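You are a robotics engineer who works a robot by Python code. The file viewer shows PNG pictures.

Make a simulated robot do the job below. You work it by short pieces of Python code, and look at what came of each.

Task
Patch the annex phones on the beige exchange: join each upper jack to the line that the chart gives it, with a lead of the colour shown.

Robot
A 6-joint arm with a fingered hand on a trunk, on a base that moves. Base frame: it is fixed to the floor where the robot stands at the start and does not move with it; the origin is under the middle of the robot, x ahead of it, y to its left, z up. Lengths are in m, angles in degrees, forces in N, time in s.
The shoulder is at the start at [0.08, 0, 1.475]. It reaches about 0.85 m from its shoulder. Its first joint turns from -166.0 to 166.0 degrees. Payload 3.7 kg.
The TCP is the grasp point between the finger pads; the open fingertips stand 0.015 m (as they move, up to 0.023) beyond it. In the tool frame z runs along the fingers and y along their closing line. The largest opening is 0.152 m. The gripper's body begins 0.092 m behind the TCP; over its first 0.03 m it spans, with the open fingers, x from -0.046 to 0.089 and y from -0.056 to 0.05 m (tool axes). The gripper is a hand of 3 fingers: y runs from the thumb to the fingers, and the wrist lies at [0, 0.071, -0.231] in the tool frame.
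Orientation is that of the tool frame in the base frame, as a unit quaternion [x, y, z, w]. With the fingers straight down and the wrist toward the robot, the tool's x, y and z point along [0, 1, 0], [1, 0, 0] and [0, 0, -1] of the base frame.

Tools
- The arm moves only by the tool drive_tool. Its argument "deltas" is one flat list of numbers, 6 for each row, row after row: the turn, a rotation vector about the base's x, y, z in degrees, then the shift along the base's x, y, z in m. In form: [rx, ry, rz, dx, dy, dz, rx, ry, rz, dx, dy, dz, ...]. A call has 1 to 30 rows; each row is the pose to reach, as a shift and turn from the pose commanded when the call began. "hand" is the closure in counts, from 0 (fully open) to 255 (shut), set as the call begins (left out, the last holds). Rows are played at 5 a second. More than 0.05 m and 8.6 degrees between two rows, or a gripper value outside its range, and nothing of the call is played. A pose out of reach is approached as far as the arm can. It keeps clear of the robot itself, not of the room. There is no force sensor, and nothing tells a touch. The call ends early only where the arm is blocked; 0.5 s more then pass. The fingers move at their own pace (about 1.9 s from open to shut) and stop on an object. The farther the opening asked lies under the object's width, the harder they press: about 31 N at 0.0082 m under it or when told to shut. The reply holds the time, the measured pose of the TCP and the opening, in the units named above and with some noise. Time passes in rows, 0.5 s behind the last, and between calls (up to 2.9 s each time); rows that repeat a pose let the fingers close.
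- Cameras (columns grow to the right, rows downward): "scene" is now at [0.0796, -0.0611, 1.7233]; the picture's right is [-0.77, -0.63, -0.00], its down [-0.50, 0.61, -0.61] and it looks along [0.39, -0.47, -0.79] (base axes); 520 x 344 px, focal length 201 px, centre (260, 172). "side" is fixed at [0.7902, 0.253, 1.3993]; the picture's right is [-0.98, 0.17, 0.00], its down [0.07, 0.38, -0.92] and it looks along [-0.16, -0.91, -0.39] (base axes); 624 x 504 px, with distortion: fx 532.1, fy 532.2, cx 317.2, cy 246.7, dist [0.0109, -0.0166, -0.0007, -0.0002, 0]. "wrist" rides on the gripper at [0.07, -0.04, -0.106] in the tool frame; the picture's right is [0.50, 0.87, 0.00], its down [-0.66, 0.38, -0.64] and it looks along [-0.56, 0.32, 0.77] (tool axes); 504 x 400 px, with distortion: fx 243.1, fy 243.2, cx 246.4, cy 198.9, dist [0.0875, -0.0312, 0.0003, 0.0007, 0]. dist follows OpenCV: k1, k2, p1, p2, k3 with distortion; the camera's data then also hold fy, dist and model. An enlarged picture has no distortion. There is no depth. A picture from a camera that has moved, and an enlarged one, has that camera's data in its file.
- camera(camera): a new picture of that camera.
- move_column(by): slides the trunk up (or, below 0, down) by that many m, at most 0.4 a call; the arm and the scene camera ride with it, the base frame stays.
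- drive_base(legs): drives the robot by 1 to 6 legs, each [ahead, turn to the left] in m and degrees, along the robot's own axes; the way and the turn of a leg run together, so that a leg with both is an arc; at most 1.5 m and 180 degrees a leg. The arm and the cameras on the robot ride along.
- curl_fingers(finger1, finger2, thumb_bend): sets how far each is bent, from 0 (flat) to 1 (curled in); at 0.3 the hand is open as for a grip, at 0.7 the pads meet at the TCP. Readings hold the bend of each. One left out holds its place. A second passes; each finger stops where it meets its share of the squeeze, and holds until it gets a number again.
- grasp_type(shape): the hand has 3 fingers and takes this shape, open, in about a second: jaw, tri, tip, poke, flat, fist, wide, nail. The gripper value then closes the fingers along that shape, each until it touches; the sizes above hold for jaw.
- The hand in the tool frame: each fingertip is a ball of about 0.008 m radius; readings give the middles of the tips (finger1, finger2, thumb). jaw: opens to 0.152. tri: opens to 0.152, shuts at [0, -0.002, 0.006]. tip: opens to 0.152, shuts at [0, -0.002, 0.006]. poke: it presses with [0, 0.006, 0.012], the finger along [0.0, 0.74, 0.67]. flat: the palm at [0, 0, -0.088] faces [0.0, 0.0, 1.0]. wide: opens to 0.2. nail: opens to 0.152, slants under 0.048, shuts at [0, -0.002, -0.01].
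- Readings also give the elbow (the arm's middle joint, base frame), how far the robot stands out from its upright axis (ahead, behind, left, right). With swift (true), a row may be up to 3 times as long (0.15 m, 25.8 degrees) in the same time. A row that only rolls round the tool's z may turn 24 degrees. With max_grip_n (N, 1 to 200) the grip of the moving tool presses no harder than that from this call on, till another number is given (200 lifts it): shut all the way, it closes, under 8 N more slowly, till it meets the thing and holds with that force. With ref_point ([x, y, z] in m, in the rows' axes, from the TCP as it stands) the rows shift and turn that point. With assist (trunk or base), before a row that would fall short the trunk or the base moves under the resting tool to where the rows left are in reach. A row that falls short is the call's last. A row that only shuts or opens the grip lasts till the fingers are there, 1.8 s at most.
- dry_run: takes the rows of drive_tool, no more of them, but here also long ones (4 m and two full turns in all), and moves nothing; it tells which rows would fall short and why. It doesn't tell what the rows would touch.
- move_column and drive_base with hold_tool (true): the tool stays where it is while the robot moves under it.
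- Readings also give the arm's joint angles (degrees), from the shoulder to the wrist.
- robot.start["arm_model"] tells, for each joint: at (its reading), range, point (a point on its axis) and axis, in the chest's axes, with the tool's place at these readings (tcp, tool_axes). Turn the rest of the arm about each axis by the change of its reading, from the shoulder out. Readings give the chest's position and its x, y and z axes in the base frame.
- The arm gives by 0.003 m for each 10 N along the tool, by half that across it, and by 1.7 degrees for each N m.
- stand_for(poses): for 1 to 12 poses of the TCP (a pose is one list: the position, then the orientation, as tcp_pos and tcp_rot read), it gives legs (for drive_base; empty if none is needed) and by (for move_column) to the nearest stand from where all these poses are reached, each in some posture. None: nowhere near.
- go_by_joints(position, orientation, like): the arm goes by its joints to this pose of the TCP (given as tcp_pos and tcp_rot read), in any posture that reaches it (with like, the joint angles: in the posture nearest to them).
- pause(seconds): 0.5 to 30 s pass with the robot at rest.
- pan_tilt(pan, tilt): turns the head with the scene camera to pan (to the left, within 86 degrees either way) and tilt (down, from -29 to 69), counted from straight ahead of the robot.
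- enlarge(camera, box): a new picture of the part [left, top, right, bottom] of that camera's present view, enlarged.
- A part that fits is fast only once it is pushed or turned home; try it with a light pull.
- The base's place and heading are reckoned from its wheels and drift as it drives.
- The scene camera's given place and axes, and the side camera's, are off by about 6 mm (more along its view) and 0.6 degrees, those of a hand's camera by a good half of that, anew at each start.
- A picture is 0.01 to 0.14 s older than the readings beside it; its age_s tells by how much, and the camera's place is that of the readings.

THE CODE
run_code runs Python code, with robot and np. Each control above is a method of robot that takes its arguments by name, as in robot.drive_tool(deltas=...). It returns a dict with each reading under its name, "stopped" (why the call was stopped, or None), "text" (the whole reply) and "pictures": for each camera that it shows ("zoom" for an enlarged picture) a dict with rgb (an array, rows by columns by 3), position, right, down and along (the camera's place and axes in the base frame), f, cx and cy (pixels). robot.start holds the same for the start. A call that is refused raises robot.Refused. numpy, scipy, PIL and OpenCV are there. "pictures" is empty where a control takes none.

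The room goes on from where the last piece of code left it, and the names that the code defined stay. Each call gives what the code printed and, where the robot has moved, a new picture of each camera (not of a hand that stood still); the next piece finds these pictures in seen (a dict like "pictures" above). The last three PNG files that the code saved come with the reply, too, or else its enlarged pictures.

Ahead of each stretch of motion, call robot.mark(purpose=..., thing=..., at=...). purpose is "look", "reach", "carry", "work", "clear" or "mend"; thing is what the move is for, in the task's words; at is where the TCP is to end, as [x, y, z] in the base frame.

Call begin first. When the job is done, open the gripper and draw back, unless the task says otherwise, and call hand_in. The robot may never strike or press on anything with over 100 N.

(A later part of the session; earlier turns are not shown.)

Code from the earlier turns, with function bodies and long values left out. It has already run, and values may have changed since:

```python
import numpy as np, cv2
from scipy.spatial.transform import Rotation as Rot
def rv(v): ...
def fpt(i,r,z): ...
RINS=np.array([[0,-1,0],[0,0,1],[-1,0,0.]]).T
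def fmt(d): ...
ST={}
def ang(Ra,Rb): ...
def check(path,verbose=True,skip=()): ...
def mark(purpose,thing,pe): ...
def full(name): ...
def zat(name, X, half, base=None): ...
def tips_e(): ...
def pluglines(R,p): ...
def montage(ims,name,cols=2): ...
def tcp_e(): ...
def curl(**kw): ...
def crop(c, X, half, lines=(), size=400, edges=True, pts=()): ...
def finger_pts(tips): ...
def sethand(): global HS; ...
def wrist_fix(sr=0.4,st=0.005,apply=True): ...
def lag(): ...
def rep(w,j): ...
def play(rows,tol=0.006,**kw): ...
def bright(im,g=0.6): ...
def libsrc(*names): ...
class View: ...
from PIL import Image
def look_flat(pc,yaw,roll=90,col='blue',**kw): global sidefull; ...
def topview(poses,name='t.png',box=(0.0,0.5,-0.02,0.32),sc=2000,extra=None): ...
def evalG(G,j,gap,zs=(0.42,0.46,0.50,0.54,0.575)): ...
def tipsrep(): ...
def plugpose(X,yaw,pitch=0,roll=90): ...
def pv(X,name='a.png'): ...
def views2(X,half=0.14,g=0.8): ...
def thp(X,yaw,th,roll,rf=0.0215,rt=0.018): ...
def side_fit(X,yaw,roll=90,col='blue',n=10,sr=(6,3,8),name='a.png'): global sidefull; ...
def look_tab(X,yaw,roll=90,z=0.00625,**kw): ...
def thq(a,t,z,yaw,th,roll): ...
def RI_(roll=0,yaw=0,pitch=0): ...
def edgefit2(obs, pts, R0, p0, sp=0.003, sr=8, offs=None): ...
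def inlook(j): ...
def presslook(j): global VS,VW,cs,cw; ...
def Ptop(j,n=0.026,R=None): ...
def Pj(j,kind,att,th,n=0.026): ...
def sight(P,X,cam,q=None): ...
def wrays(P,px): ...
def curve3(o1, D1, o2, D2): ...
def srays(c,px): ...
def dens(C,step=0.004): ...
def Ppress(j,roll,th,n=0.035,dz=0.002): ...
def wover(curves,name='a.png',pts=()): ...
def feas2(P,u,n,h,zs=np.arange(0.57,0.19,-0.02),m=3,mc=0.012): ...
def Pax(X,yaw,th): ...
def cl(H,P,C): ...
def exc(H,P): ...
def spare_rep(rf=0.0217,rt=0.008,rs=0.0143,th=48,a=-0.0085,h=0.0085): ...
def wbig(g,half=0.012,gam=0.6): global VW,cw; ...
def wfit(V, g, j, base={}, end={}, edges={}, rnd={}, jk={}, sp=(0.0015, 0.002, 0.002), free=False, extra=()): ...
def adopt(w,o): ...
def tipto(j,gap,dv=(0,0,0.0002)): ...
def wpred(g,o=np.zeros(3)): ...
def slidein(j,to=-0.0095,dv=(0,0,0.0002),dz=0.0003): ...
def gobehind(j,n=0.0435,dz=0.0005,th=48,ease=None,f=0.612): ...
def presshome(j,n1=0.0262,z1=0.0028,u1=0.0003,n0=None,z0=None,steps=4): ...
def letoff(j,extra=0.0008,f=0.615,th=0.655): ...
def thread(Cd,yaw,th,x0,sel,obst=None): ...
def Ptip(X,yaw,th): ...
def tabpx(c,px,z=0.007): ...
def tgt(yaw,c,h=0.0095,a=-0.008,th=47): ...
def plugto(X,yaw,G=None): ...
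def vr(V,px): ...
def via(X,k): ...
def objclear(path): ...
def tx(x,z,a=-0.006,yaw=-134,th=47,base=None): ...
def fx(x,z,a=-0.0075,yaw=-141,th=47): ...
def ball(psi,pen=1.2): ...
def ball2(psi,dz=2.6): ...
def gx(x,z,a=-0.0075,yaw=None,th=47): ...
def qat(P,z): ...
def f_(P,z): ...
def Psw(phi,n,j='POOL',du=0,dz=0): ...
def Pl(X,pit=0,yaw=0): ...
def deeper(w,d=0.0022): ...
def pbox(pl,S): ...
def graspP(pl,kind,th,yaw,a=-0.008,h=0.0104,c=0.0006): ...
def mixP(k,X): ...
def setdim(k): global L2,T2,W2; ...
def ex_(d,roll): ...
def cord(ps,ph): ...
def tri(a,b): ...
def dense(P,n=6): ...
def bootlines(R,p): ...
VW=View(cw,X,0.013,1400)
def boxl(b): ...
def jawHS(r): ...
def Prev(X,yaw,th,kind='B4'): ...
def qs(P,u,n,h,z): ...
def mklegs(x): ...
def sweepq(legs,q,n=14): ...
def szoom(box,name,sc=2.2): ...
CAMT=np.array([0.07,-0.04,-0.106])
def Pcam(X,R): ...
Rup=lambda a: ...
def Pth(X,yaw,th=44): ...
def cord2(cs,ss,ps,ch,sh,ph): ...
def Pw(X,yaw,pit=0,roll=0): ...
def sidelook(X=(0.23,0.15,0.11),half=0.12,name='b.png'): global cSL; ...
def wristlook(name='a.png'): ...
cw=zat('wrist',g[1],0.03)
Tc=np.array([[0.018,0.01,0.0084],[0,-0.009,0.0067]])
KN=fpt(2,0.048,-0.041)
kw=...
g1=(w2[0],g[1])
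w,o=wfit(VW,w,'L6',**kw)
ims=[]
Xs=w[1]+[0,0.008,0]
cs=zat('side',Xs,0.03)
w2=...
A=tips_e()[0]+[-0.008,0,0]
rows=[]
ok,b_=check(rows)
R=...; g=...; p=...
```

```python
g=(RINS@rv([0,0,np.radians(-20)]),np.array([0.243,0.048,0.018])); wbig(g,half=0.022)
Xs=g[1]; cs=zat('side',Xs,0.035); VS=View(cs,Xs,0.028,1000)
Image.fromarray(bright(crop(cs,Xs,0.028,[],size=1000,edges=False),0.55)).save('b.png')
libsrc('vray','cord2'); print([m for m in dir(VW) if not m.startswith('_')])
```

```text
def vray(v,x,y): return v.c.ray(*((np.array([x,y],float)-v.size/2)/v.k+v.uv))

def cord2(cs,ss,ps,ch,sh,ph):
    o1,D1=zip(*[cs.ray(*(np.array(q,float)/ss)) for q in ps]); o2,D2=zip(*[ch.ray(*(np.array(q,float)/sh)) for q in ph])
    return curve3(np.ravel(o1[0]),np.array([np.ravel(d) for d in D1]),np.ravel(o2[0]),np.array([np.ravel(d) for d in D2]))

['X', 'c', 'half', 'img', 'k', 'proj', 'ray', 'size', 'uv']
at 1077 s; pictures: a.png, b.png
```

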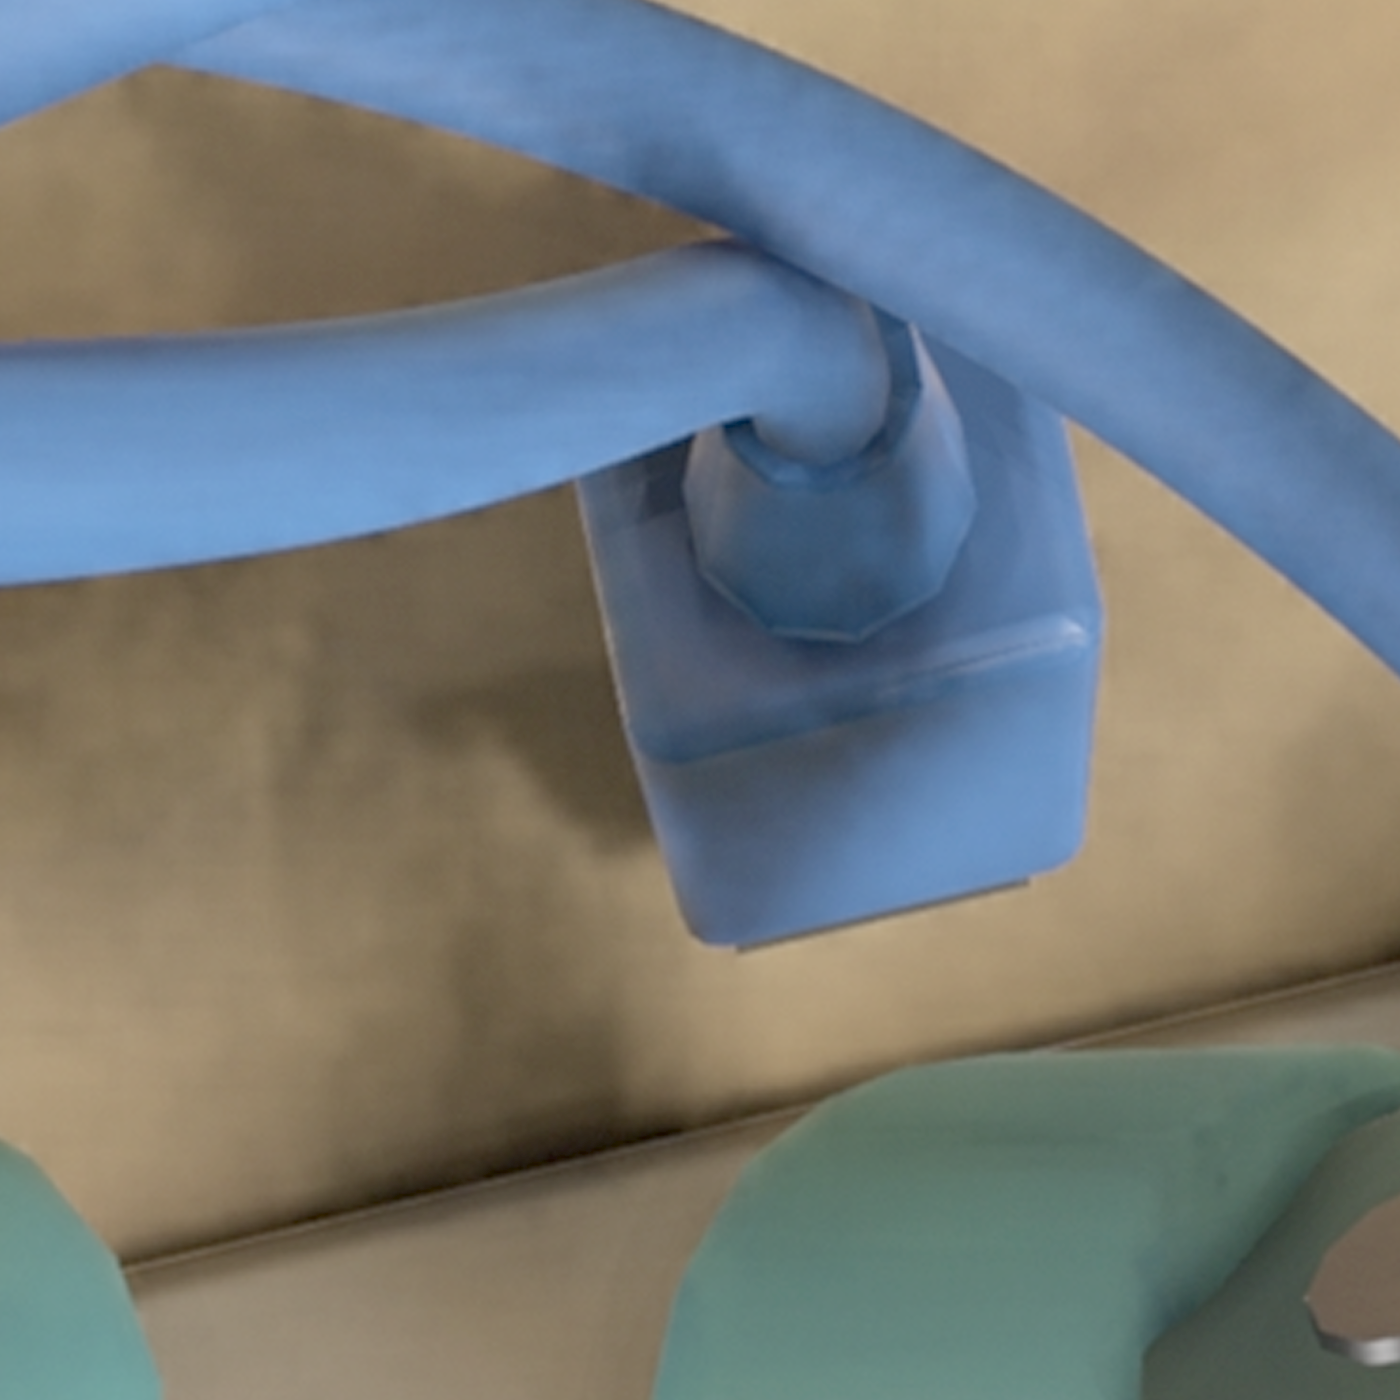

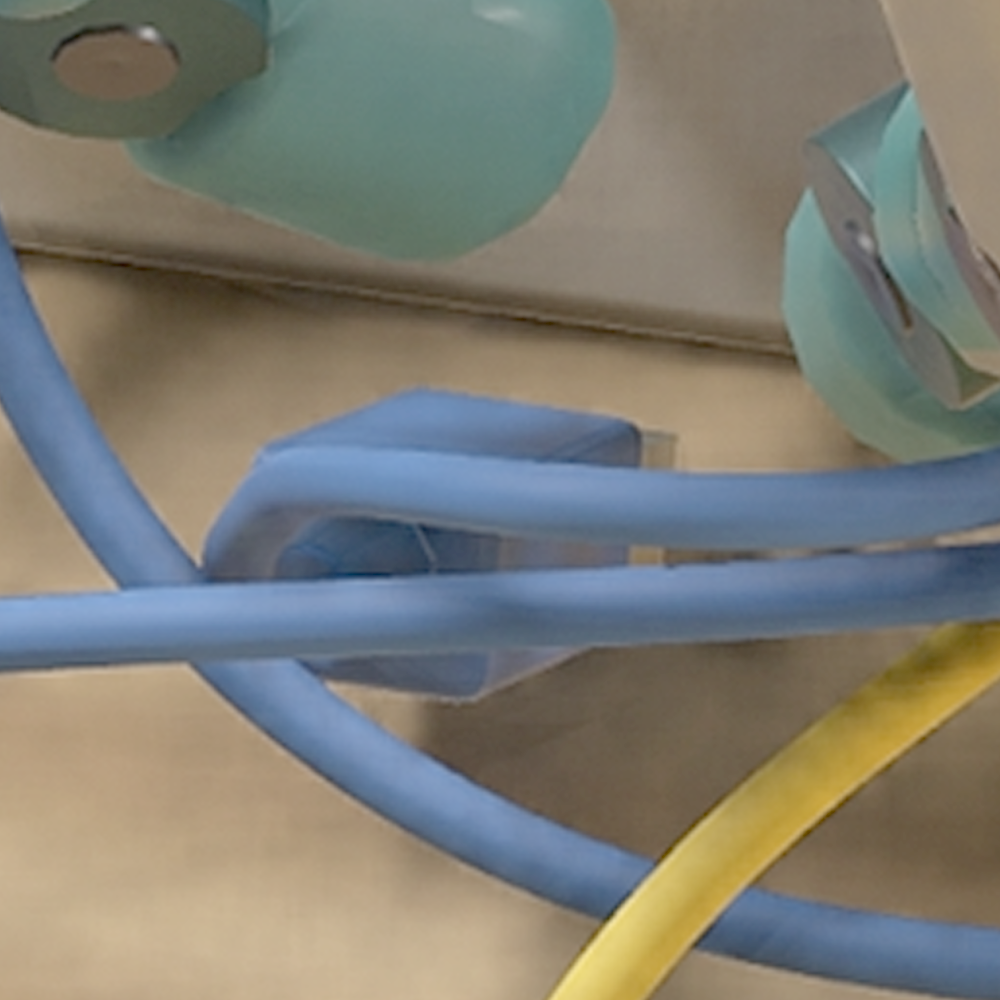

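```python
kw=dict(base={0:(857,640),1:(772,635),2:(703,577),3:(684,492),-1:(938,595),-2:(976,505),-3:(960,420)},end={0:(826,488),1:(770,483),2:(727,447),-1:(892,460),-2:(922,400),-3:(912,328)},edges={'++0':[(750,942),(1040,872)],'-0-':[(1072,440),(1098,580)],'-0+':[(580,495),(625,700)],'0+-':[(1098,680),(1085,830)],'0++':[(645,780),(682,905)]},sp=(0.01,0.01,0.01))
w,o=wfit(VW,g,'L6',**kw); w,o=wfit(VW,w,'L6',**kw); p,R=tcp_e(); ims=[]
for d in (0.002,0.004):
    w2=deeper(w,d); rep(w2,'L6'); print('centre',w2[1],'tips',((tips_e()+o-w2[1])@w2[0]*1e3).round(1).tolist(),'rel',Rot.from_matrix(ST['G'][0].T@R.T@w2[0]).as_rotvec(degrees=True).round(1))
    ims.append(bright(crop(cs,Xs,0.028,pluglines(*w2)+bootlines(*w2),size=800,edges=False),0.6))
montage(ims,'b.png'); w2=deeper(w,0.003)
for pi in (-5,0,5,10):
    Rt=w2[0]@rv([0,0,np.radians(-pi)])@ST['G'][0].T; pt=w2[1]+w2[0]@[-0.008,0.001,0]-Rt@Tc.mean(0); print(pi,'theta',round(np.degrees(np.arcsin(-Rt[2,2]))),'turn',round(ang(Rt,R)),'knuckle',((pt+Rt@KN)*1e3).round(),'cam',((pt+Rt@CAMT)*1e3).round(),end=' '); check([(pt,Rt)])
print('knuckle now',((p+R@KN)*1e3).round(),'cam',((p+R@CAMT)*1e3).round()); wristlook('a.png')
```

```text
res [0.6, 1.2, -1.4, 0.5, -0.4, 0.1, 0.1, -1.3, 0.0, -0.2, 0.2, 1.6, -0.6, -0.1, 4.4, 1.1, 0.9, 1.3, -1.0, -1.2, 0.9, -1.7, -0.1, -2.3, -1.2, 0.7, -0.8, -0.0, -2.4, -1.5, 1.0, -1.0, 1.3, 1.3, -0.7, 0.6]
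cam off [-0.  0.  0.] boot [4.33 2.89 9.65] sd [0.3 0.1 0.1 0.5 0.3 0.3]
   tip-jack [ 25.1   22.33 -58.9 ] angles [  1.9   3.4 -23.7]
   pinch in plug [[-13.8, 28.2, 3.2], [-18.1, 21.9, 32.9]]
res [0.6, 1.2, -1.4, 0.5, -0.4, 0.1, 0.1, -1.3, 0.0, -0.2, 0.2, 1.6, -0.6, -0.1, 4.3, 1.1, 0.9, 1.3, -1.0, -1.2, 0.9, -1.7, -0.1, -2.3, -1.2, 0.7, -0.8, -0.0, -2.4, -1.5, 1.0, -1.0, 1.3, 1.3, -0.7, 0.6]
cam off [-0.  0.  0.] boot [4.33 2.89 9.65] sd [0.3 0.1 0.1 0.5 0.3 0.3]
   tip-jack [ 25.11  22.33 -58.91] angles [  1.9   3.4 -23.7]
   pinch in plug [[-13.8, 28.3, 3.2], [-18.1, 21.9, 32.9]]
   tip-jack [ 25.28  20.79 -60.18] angles [  1.9   3.4 -23.7]
centre [0.2486 0.0449 0.0129] tips [[-15.8, 28.8, 3.3], [-2.4, 44.1, 24.0], [-20.0, 22.5, 33.0]] rel [-0.4  0.  -3.6]
   tip-jack [ 25.46  19.26 -61.45] angles [  1.9   3.4 -23.7]
centre [0.2488 0.0433 0.0116] tips [[-17.7, 29.4, 3.3], [-4.3, 44.7, 24.0], [-22.0, 23.0, 33.0]] rel [-0.4  0.  -3.6]
-5 theta 60 turn 1 knuckle [203.  96.  43.] cam [251. 170.  81.] ok qmin [ -6.  35.  51. -24. -89. -31.] qmax [ -6.  35.  51. -24. -89. -31.] end [ -6.  35.  51. -24. -89. -31.] jump 5.7 {'table': 5, 'exch': 16, 'chart': 91, 'plugs': 19}
0 theta 65 turn 4 knuckle [203.  93.  47.] cam [251. 164.  91.] ok qmin [ -6.  40.  41. -24. -90. -32.] qmax [ -6.  40.  41. -24. -90. -32.] end [ -6.  40.  41. -24. -90. -32.] jump 14.3 {'table': 6, 'exch': 10, 'chart': 89, 'plugs': 11}
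5 theta 70 turn 9 knuckle [203.  90.  51.] cam [251. 157. 100.] ok qmin [ -6.  51.  21. -24. -85. -31.] qmax [ -6.  51.  21. -24. -85. -31.] end [ -6.  51.  21. -24. -85. -31.] jump 34.9 {'table': 7, 'exch': 4, 'chart': 90, 'plugs': 2}
10 theta 75 turn 14 knuckle [203.  87.  54.] cam [251. 149. 109.] out of reach [0.2413 0.0466 0.0248]
knuckle now [188.  92.  71.] cam [237. 164. 110.]
at 1077 s; pictures: b.png, a.png
```

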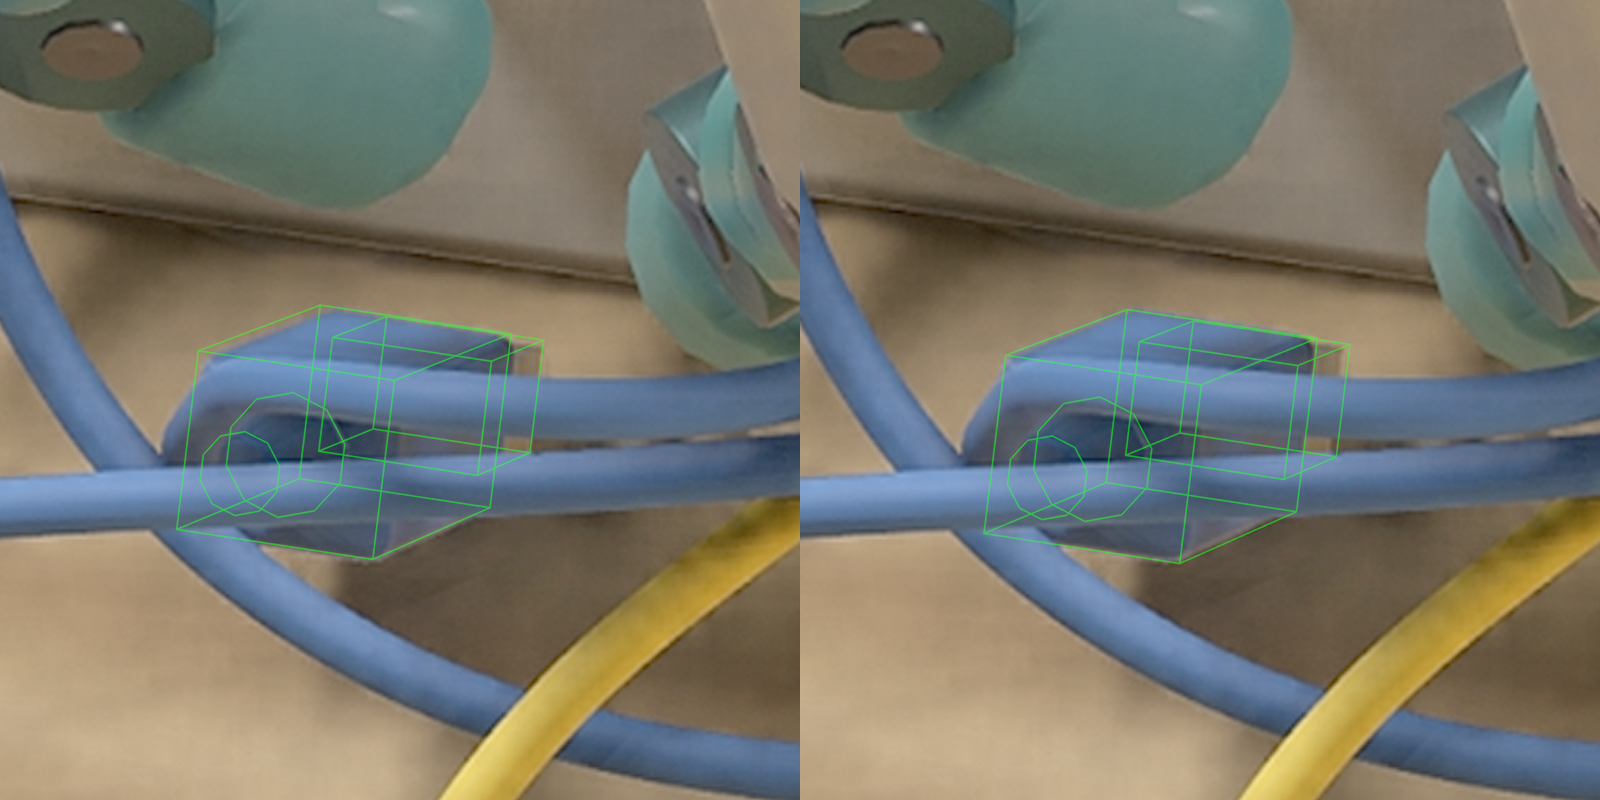

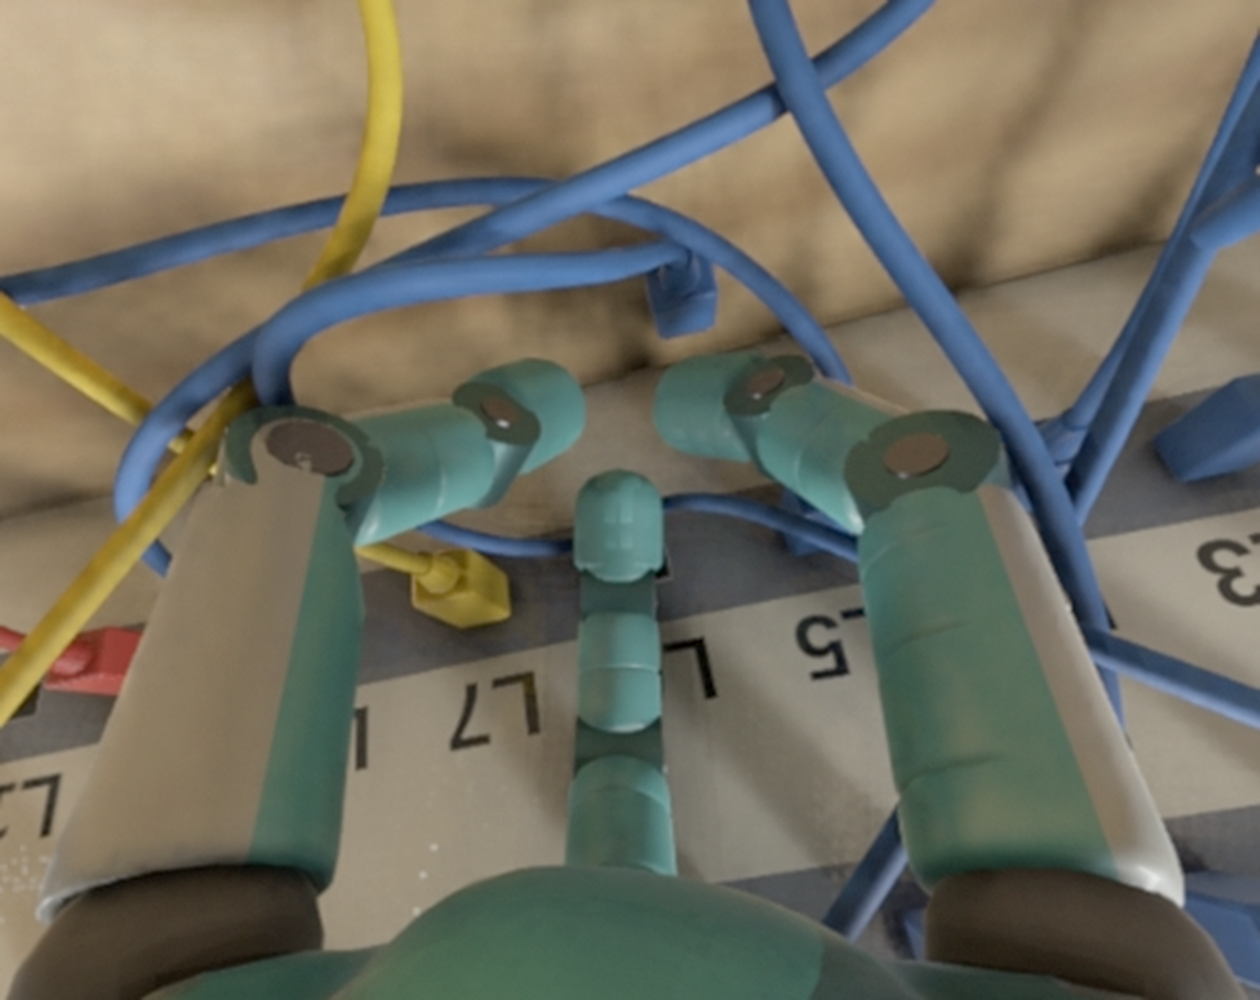

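```python
cW=full('wrist')
Cc=cord2(cSL,2,[(335,610),(370,590),(450,597),(560,598),(650,588),(720,555),(780,500),(803,420),(790,340),(735,280),(640,280),(540,290),(450,283),(360,260)],cW,2.5,[(680,255),(600,265),(500,272),(400,280),(320,305),(275,350),(270,400),(330,470),(430,528),(520,545),(570,545),(670,503),(740,508),(850,548)])
Gc=cord2(cSL,2,[(0,700),(150,657),(330,642),(600,630),(800,598),(1000,545),(1130,470)],cW,2.5,[(930,0),(800,85),(600,190),(450,245),(250,350),(150,440),(130,510)])
Ec=cord2(cSL,2,[(213,400),(235,510),(300,625),(400,710),(520,760),(700,780),(880,772)],cW,2.5,[(835,375),(780,305),(700,240),(600,200),(500,190),(350,212),(200,255),(0,290)])
for nm,C in (('C',Cc),('G',Gc),('E',Ec)):
    C=np.array(C[0] if isinstance(C,tuple) else C); print(nm,(C[::max(1,len(C)//16)]*1e3).round().tolist())
F=finger_pts(ST['r']['fingertips'])
for i in range(3): print('finger',i,[((p+R@fpt(i,*x))*1e3).round().tolist() for x in F[i]])
```

```text
C [[245.0, 80.0, 34.0, 0.0], [229.0, 103.0, 53.0, 0.0], [212.0, 116.0, 62.0, 0.0], [198.0, 111.0, 61.0, 0.0], [190.0, 102.0, 58.0, 0.0], [184.0, 90.0, 57.0, 0.0], [181.0, 74.0, 57.0, 0.0], [184.0, 55.0, 59.0, 0.0], [193.0, 34.0, 59.0, 0.0], [207.0, 19.0, 58.0, 0.0], [222.0, 17.0, 55.0, 0.0], [235.0, 24.0, 56.0, 0.0], [243.0, 39.0, 63.0, 0.0], [251.0, 50.0, 72.0, 0.0]]
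G [[283.0, 107.0, 30.0, 0.0], [259.0, 108.0, 41.0, 0.0], [233.0, 107.0, 46.0, 0.0], [196.0, 104.0, 52.0, 0.0], [171.0, 96.0, 56.0, 0.0], [149.0, 79.0, 58.0, 0.0], [135.0, 63.0, 62.0, 6.0]]
E [[269.0, 62.0, 53.0, 0.0], [227.0, 146.0, 90.0, 0.0], [251.0, 79.0, 30.0, 1.0], [261.0, 24.0, -19.0, 0.0], [214.0, 90.0, 21.0, 0.0], [186.0, 96.0, 26.0, 0.0], [156.0, 108.0, 39.0, 0.0]]
finger 0 [[254.0, 97.0, 127.0], [270.0, 79.0, 85.0], [256.0, 59.0, 58.0], [244.0, 47.0, 45.0]]
finger 1 [[212.0, 55.0, 145.0], [213.0, 22.0, 109.0], [219.0, 23.0, 74.0], [224.0, 28.0, 53.0]]
finger 2 [[194.0, 107.0, 116.0], [188.0, 92.0, 71.0], [202.0, 68.0, 49.0], [214.0, 52.0, 40.0]]
at 1077 s; pictures: none, as the robot has not moved
```

```python
w2=deeper(w,0.002); p,R=tcp_e(); pt=w2[1]+w2[0]@[-0.008,0.001,0]-R@Tc.mean(0); e=pt-p; print(e*1e3)
rows=[(p+d,R) for d in (np.array([0.003,0.001,0.004]),np.array([0.010,0.001,0.005]),np.array([e[0]+0.001,0,0.002]),np.array([e[0]+0.001,-0.002,-0.008]),np.array([e[0],e[1]-0.001,e[2]+0.014]),np.array([e[0],e[1]-0.001,e[2]+0.009]))]
for r_ in rows: print(fmt(check([r_],verbose=False)[1]))
ok,b_=check(rows)
if ok and b_['plugs']>0.001:
    mark('mend',ST['what']+': pinch the plug again',pt); curl(finger1=0.61,thumb_bend=0.665); sethand(); play(rows); lag()
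    wrist_fix(sr=0.4,st=0.003); g=w2; wbig(g,half=0.022)
    sidelook((0.23,0.06,0.035),0.07,'b.png')
```

```text
[ 14.4057   4.5987 -25.8657]
{'table': 36, 'exch': 11, 'chart': 107, 'plugs': 1}
{'table': 37, 'exch': 11, 'chart': 100, 'plugs': 0}
{'table': 34, 'exch': 10, 'chart': 94, 'plugs': 1}
{'table': 24, 'exch': 8, 'chart': 92, 'plugs': 7}
{'table': 20, 'exch': 14, 'chart': 93, 'plugs': 13}
{'table': 15, 'exch': 14, 'chart': 93, 'plugs': 16}
ok qmin [ -6.  35.  52. -24. -96. -36.] qmax [ -5.  37.  57. -24. -92. -33.] end [ -6.  36.  52. -24. -92. -33.] jump 3.8 {'table': 15, 'exch': 8, 'chart': 92, 'plugs': 0}
at 1077 s; pictures: none, as the robot has not moved
```

```python
rows=[(p+d,R) for d in (np.array([0.003,0.003,0.003]),np.array([0.010,0.003,0.003]),np.array([e[0]+0.002,0.002,0.0]),np.array([e[0]+0.002,0.001,-0.008]),np.array([e[0]+0.0005,e[1]-0.002,e[2]+0.014]),np.array([e[0],e[1]-0.001,e[2]+0.009]))]
ok,b_=check(rows)
if ok and b_['plugs']>0.001:
    mark('mend',ST['what']+': pinch the plug again',pt); curl(finger1=0.61,thumb_bend=0.665); sethand(); play(rows); lag()
    wrist_fix(sr=0.4,st=0.003); g=w2; wbig(g,half=0.022)
    sidelook((0.23,0.06,0.035),0.07,'b.png')
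```

```text
ok qmin [ -6.  35.  52. -24. -96. -36.] qmax [ -5.  36.  58. -24. -92. -33.] end [ -6.  36.  52. -24. -92. -33.] jump 2.7 {'table': 15, 'exch': 11, 'chart': 92, 'plugs': 3}
lag mm [0.4 0.2 1. ] rot [ 0.3 -0.4 -0. ] tips [[0.0201, 0.0106, 0.0065], [-0.0137, 0.0079, 0.0066], [-0.0007, -0.0163, 0.0064]]
face: n 4 inl 4 med 0.21 rot [-0.05 -0.31 -0.01] shift mm [-1.73 -0.54  1.09]
at 1079 s; pictures: scene, wrist, side, a.png, b.png
```

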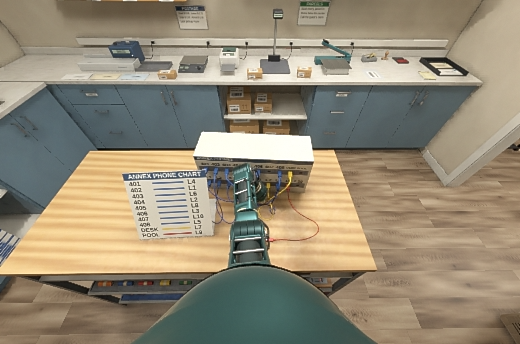

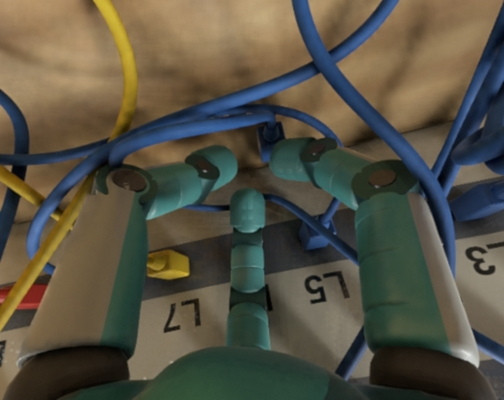

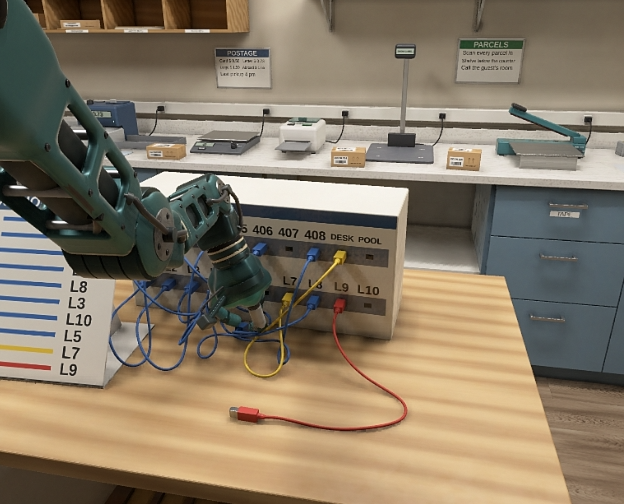

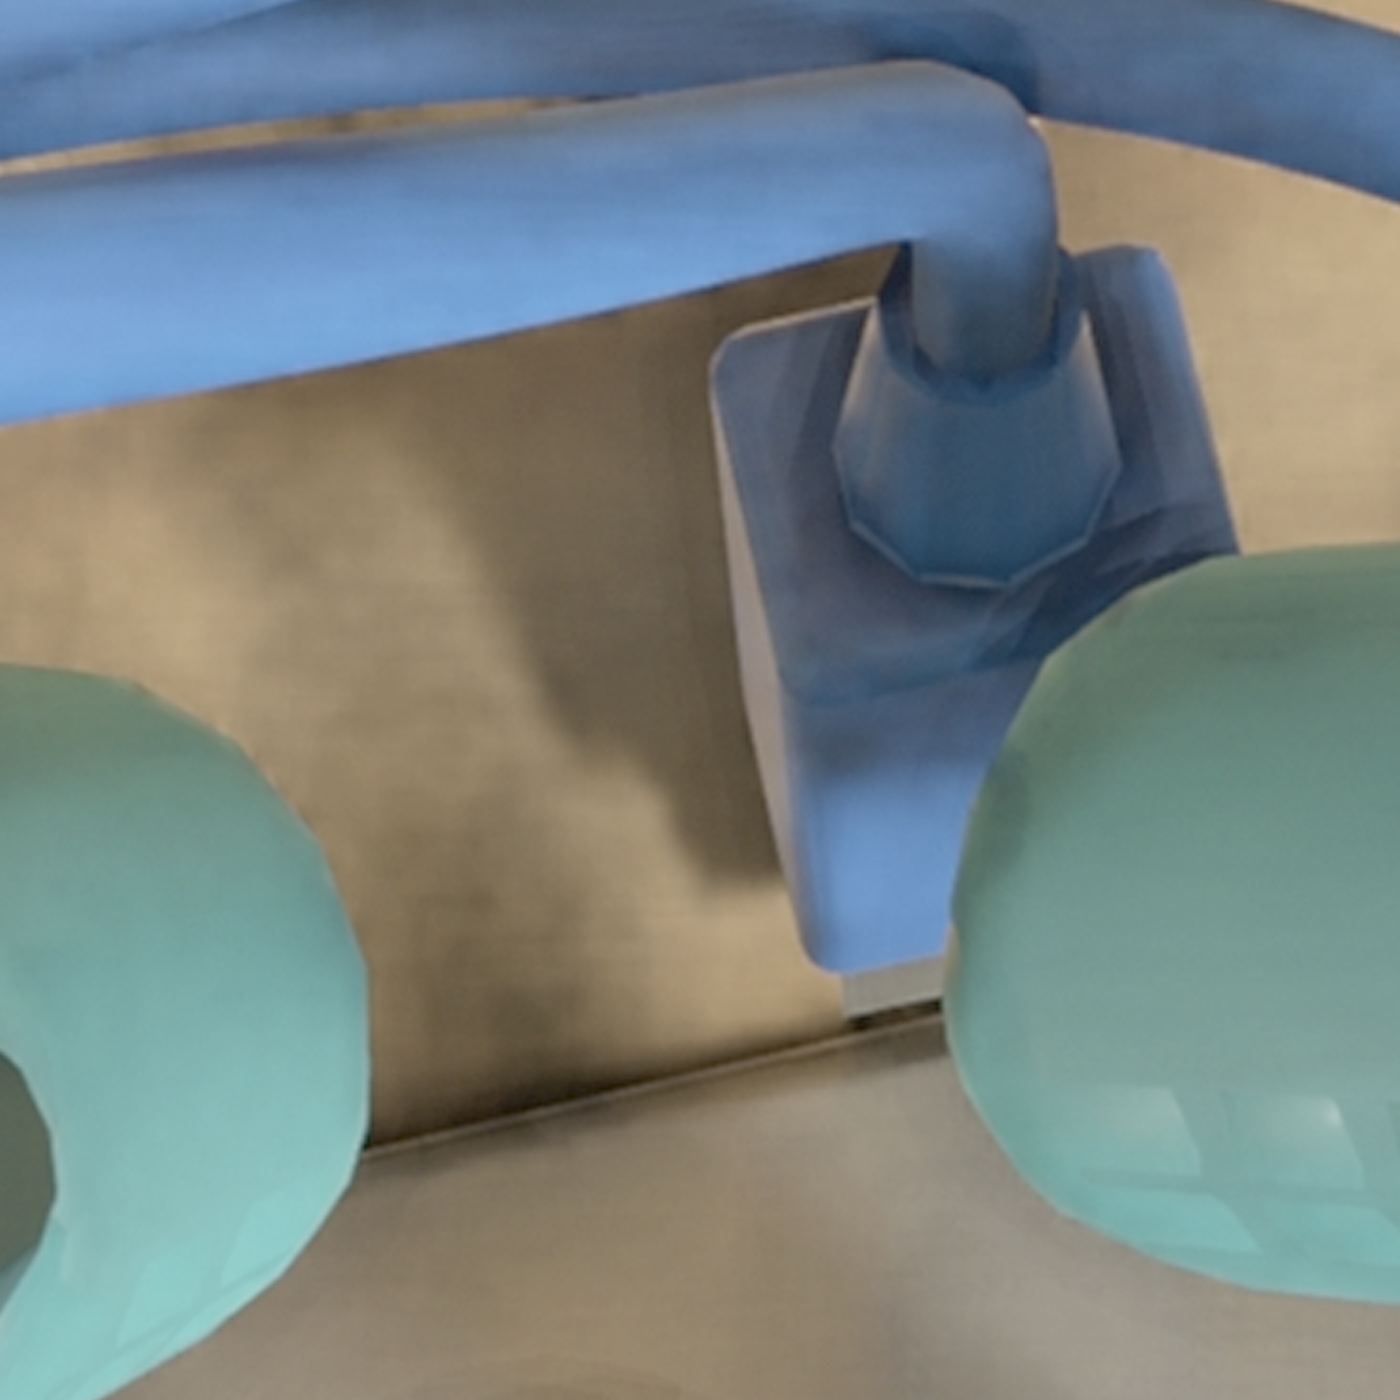

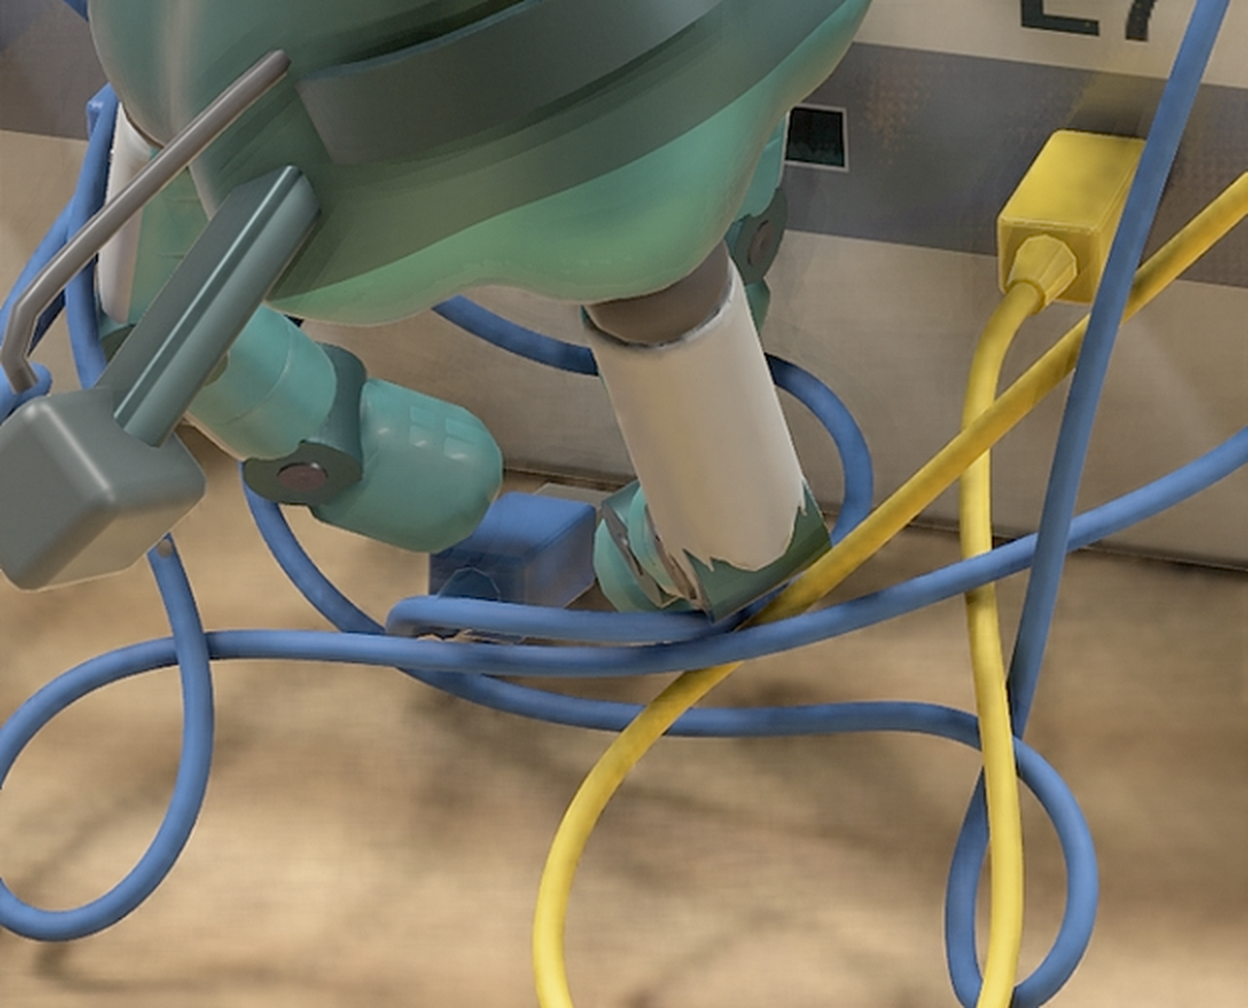

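```python
kw=dict(base={0:(1007,587),1:(922,582),2:(852,528),3:(835,455),-1:(1088,540),-2:(1122,462)},end={0:(997,402),1:(935,398),2:(890,360),3:(878,300),-1:(1058,370),-2:(1082,310)},edges={'--0':[(750,327),(850,302),(1100,248)],'-0-':[(1180,300),(1232,520)],'++0':[(860,970),(930,956)],'0-+':[(715,450),(740,660)]},sp=(0.01,0.01,0.01))
w,o=wfit(VW,g,'L6',**kw); w,o=wfit(VW,w,'L6',**kw); p,R=tcp_e(); ims=[]
Xs=w[1]; cs=zat('side',Xs,0.035)
for d in (0.0015,0.003):
    w2=deeper(w,d); rep(w2,'L6'); print('centre',w2[1],'tips',((tips_e()+o-w2[1])@w2[0]*1e3).round(1).tolist(),'rel',Rot.from_matrix(ST['G'][0].T@R.T@w2[0]).as_rotvec(degrees=True).round(1))
    ims.append(bright(crop(cs,Xs,0.028,pluglines(*w2)+bootlines(*w2),size=800,edges=False),0.6))
montage(ims,'b.png'); print('tips E',(tips_e()*1e3).round(1).tolist(),ST['r'].get('bends'),[k for k in ST['r'] if k not in('pictures','text')]); wristlook('a.png')
```

```text
res [0.5, 0.9, -1.1, 0.6, 0.1, 0.8, -0.8, -2.2, -1.2, 1.8, -0.9, 1.9, 2.1, -0.5, 1.3, -0.5, -0.1, -0.6, -0.9, 0.3, -0.1, -0.6, 0.4, 1.0, -0.3, 0.3, -2.6, -1.9, 0.4, 0.7, -0.4, 1.7, 0.8]
cam off [-0.01  0.01  0.  ] boot [4.33 2.9  9.78] sd [0.2 0.1 0.2 0.6 0.3 0.3]
   tip-jack [ 31.93  14.3  -59.08] angles [ -0.3  -1.7 -12.2]
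   pinch in plug [[-16.3, 16.5, -3.3], [-16.0, 12.5, 30.5]]
res [0.5, 0.9, -1.1, 0.6, 0.1, 0.7, -0.8, -2.2, -1.2, 1.8, -0.9, 1.9, 2.1, -0.5, 1.3, -0.5, -0.0, -0.6, -0.9, 0.3, -0.1, -0.6, 0.4, 1.0, -0.3, 0.3, -2.6, -2.0, 0.4, 0.7, -0.4, 1.7, 0.8]
cam off [-0.  0.  0.] boot [4.33 2.9  9.77] sd [0.2 0.1 0.2 0.6 0.3 0.3]
   tip-jack [ 31.94  14.26 -59.1 ] angles [ -0.3  -1.7 -12.2]
   pinch in plug [[-16.3, 16.5, -3.3], [-16.0, 12.5, 30.5]]
   tip-jack [ 32.04  13.02 -59.94] angles [ -0.3  -1.7 -12.2]
centre [0.2578 0.0388 0.0081] tips [[-17.7, 17.1, -3.1], [1.9, 30.2, 21.2], [-17.4, 13.0, 30.6]] rel [-2.3 -5.2  7.8]
   tip-jack [ 32.14  11.79 -60.78] angles [ -0.3  -1.7 -12.2]
centre [0.2579 0.0375 0.0073] tips [[-19.1, 17.7, -3.0], [0.5, 30.8, 21.4], [-18.8, 13.6, 30.8]] rel [-2.3 -5.2  7.8]
tips E [[261.5, 52.3, 28.6], [236.6, 31.1, 37.4], [227.8, 53.8, 24.8]] None ['stopped', 'time_s', 'tcp_pos', 'tcp_rot', 'gripper_width', 'shape', 'bend', 'fingertips', 'joint angles', 'elbow', "joints allow a turn about the tool's z of", 'trunk travel left (down, up)', 'robot x, y, heading', 'stands out', 'chest position', 'chest axes', 'head pan, tilt']
at 1079 s; pictures: b.png, a.png
```

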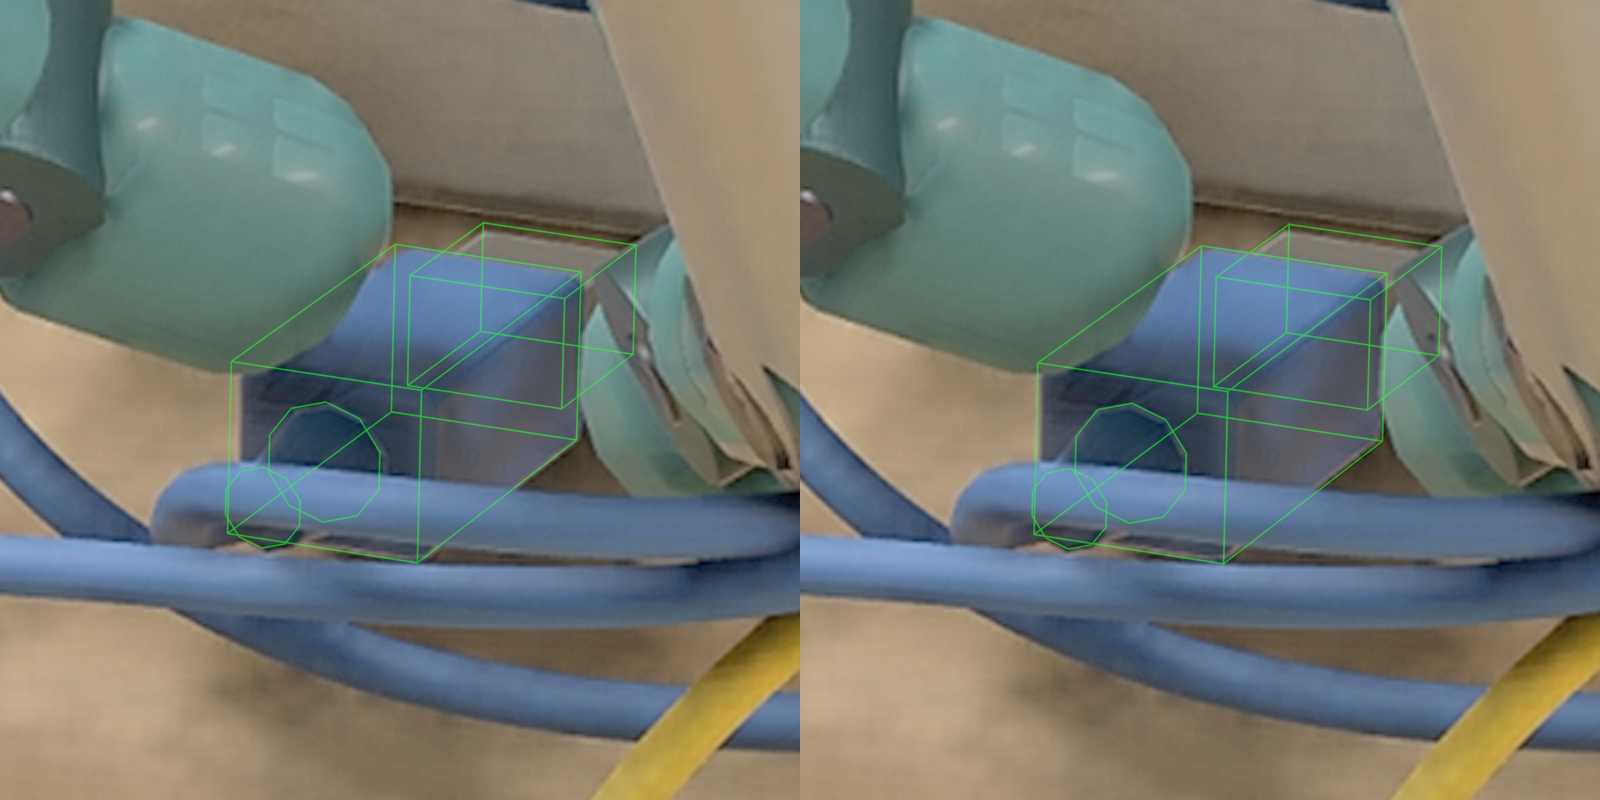

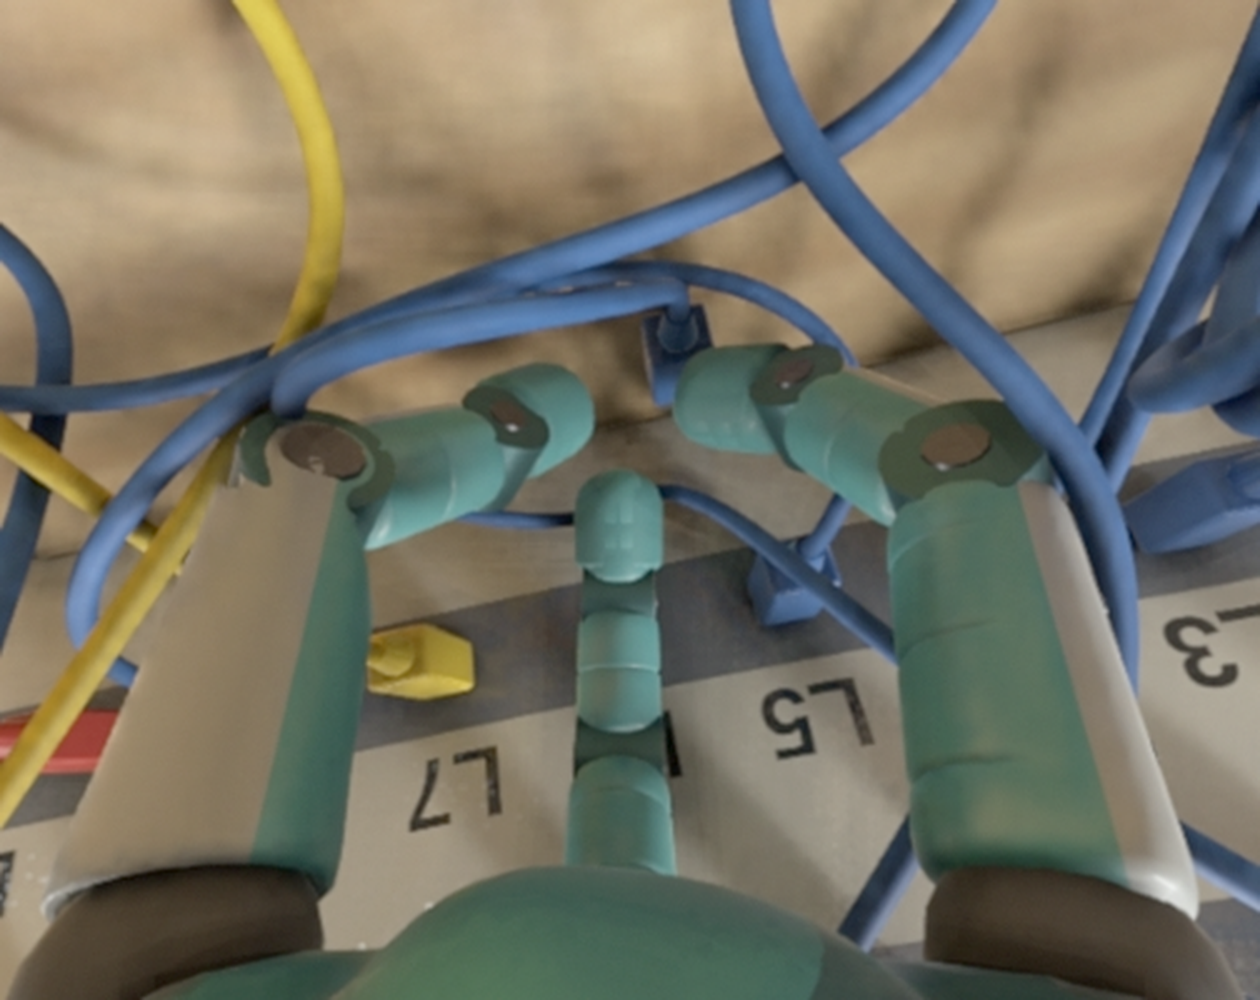

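```python
p,R=tcp_e(); c0=p+R@Tc.mean(0); print('pinch',c0*1e3,ST['r']['bend'])
mark('mend',ST['what']+': pinch the plug again',p+[0.005,-0.005,-0.014]); curl(finger1=0.52); sethand(); print(ST['r']['fingertips'],ST['r']['bend'])
T=np.array(ST['r']['fingertips']); rows=[]
for s,sz in ((0.3,0.1),(0.6,0.35),(0.85,0.7),(1,1)):
    D=rv([0,np.radians(-2*s),0])@rv([np.radians(-9*s),0,0]); rows.append((c0+np.array([0.006*s,-0.007*s,-0.0115*sz])+D@(p-c0),D@R))
pt,Rt=rows[-1]; Te=T@Rt.T+pt; print('tips',(Te*1e3).round(1).tolist(),'closed',((Tc@Rt.T+pt)*1e3).round(1).tolist(),'knuckle',((pt+Rt@KN)*1e3).round(),'cam',((pt+Rt@CAMT)*1e3).round())
lo=Te[:,2].min()
if lo<0.0098: rows=[(a+[0,0,(0.0098-lo)*k],b) for (a,b),k in zip(rows,(0.1,0.35,0.7,1))]
ok,b_=check(rows)
if ok and b_['plugs']>0.001:
    play(rows); lag()
    wrist_fix(sr=0.4,st=0.003); g=(RINS,np.array([0.259,0.038,0.007])); wbig(g,half=0.022)
    sidelook((0.24,0.06,0.025),0.07,'b.png')
```

```text
pinch [246.6891  50.187   27.1783] [0.62, 0.66, 0.66]
[[0.0336, 0.0192, 0.0056], [-0.0137, 0.0079, 0.0066], [-0.0007, -0.0163, 0.0064]] [0.54, 0.66, 0.66]
tips [[282.9, 50.0, 17.1], [242.2, 26.0, 28.4], [233.9, 46.4, 12.1]] closed [[265.8, 43.4, 16.2], [239.6, 43.0, 15.1]] knuckle [207.  91.  34.] cam [254. 170.  64.]
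ok qmin [ -6.  29.  55. -23. -90. -32.] qmax [ -6.  33.  58. -23. -84. -29.] end [ -6.  29.  58. -23. -84. -29.] jump 3.8 {'table': 4, 'exch': 14, 'chart': 97, 'plugs': 16}
lag mm [ 0.8  1.7 -1.9] rot [0.7 0.3 0.2] tips [[0.0336, 0.0192, 0.0056], [-0.0137, 0.0079, 0.0066], [-0.0007, -0.0163, 0.0064]]
face: n 3 inl 3 med 0.1 rot [ 0.05  0.17 -0.01] shift mm [ 0.87  0.8  -1.27]
at 1081 s; pictures: scene, wrist, side, a.png, b.png
```

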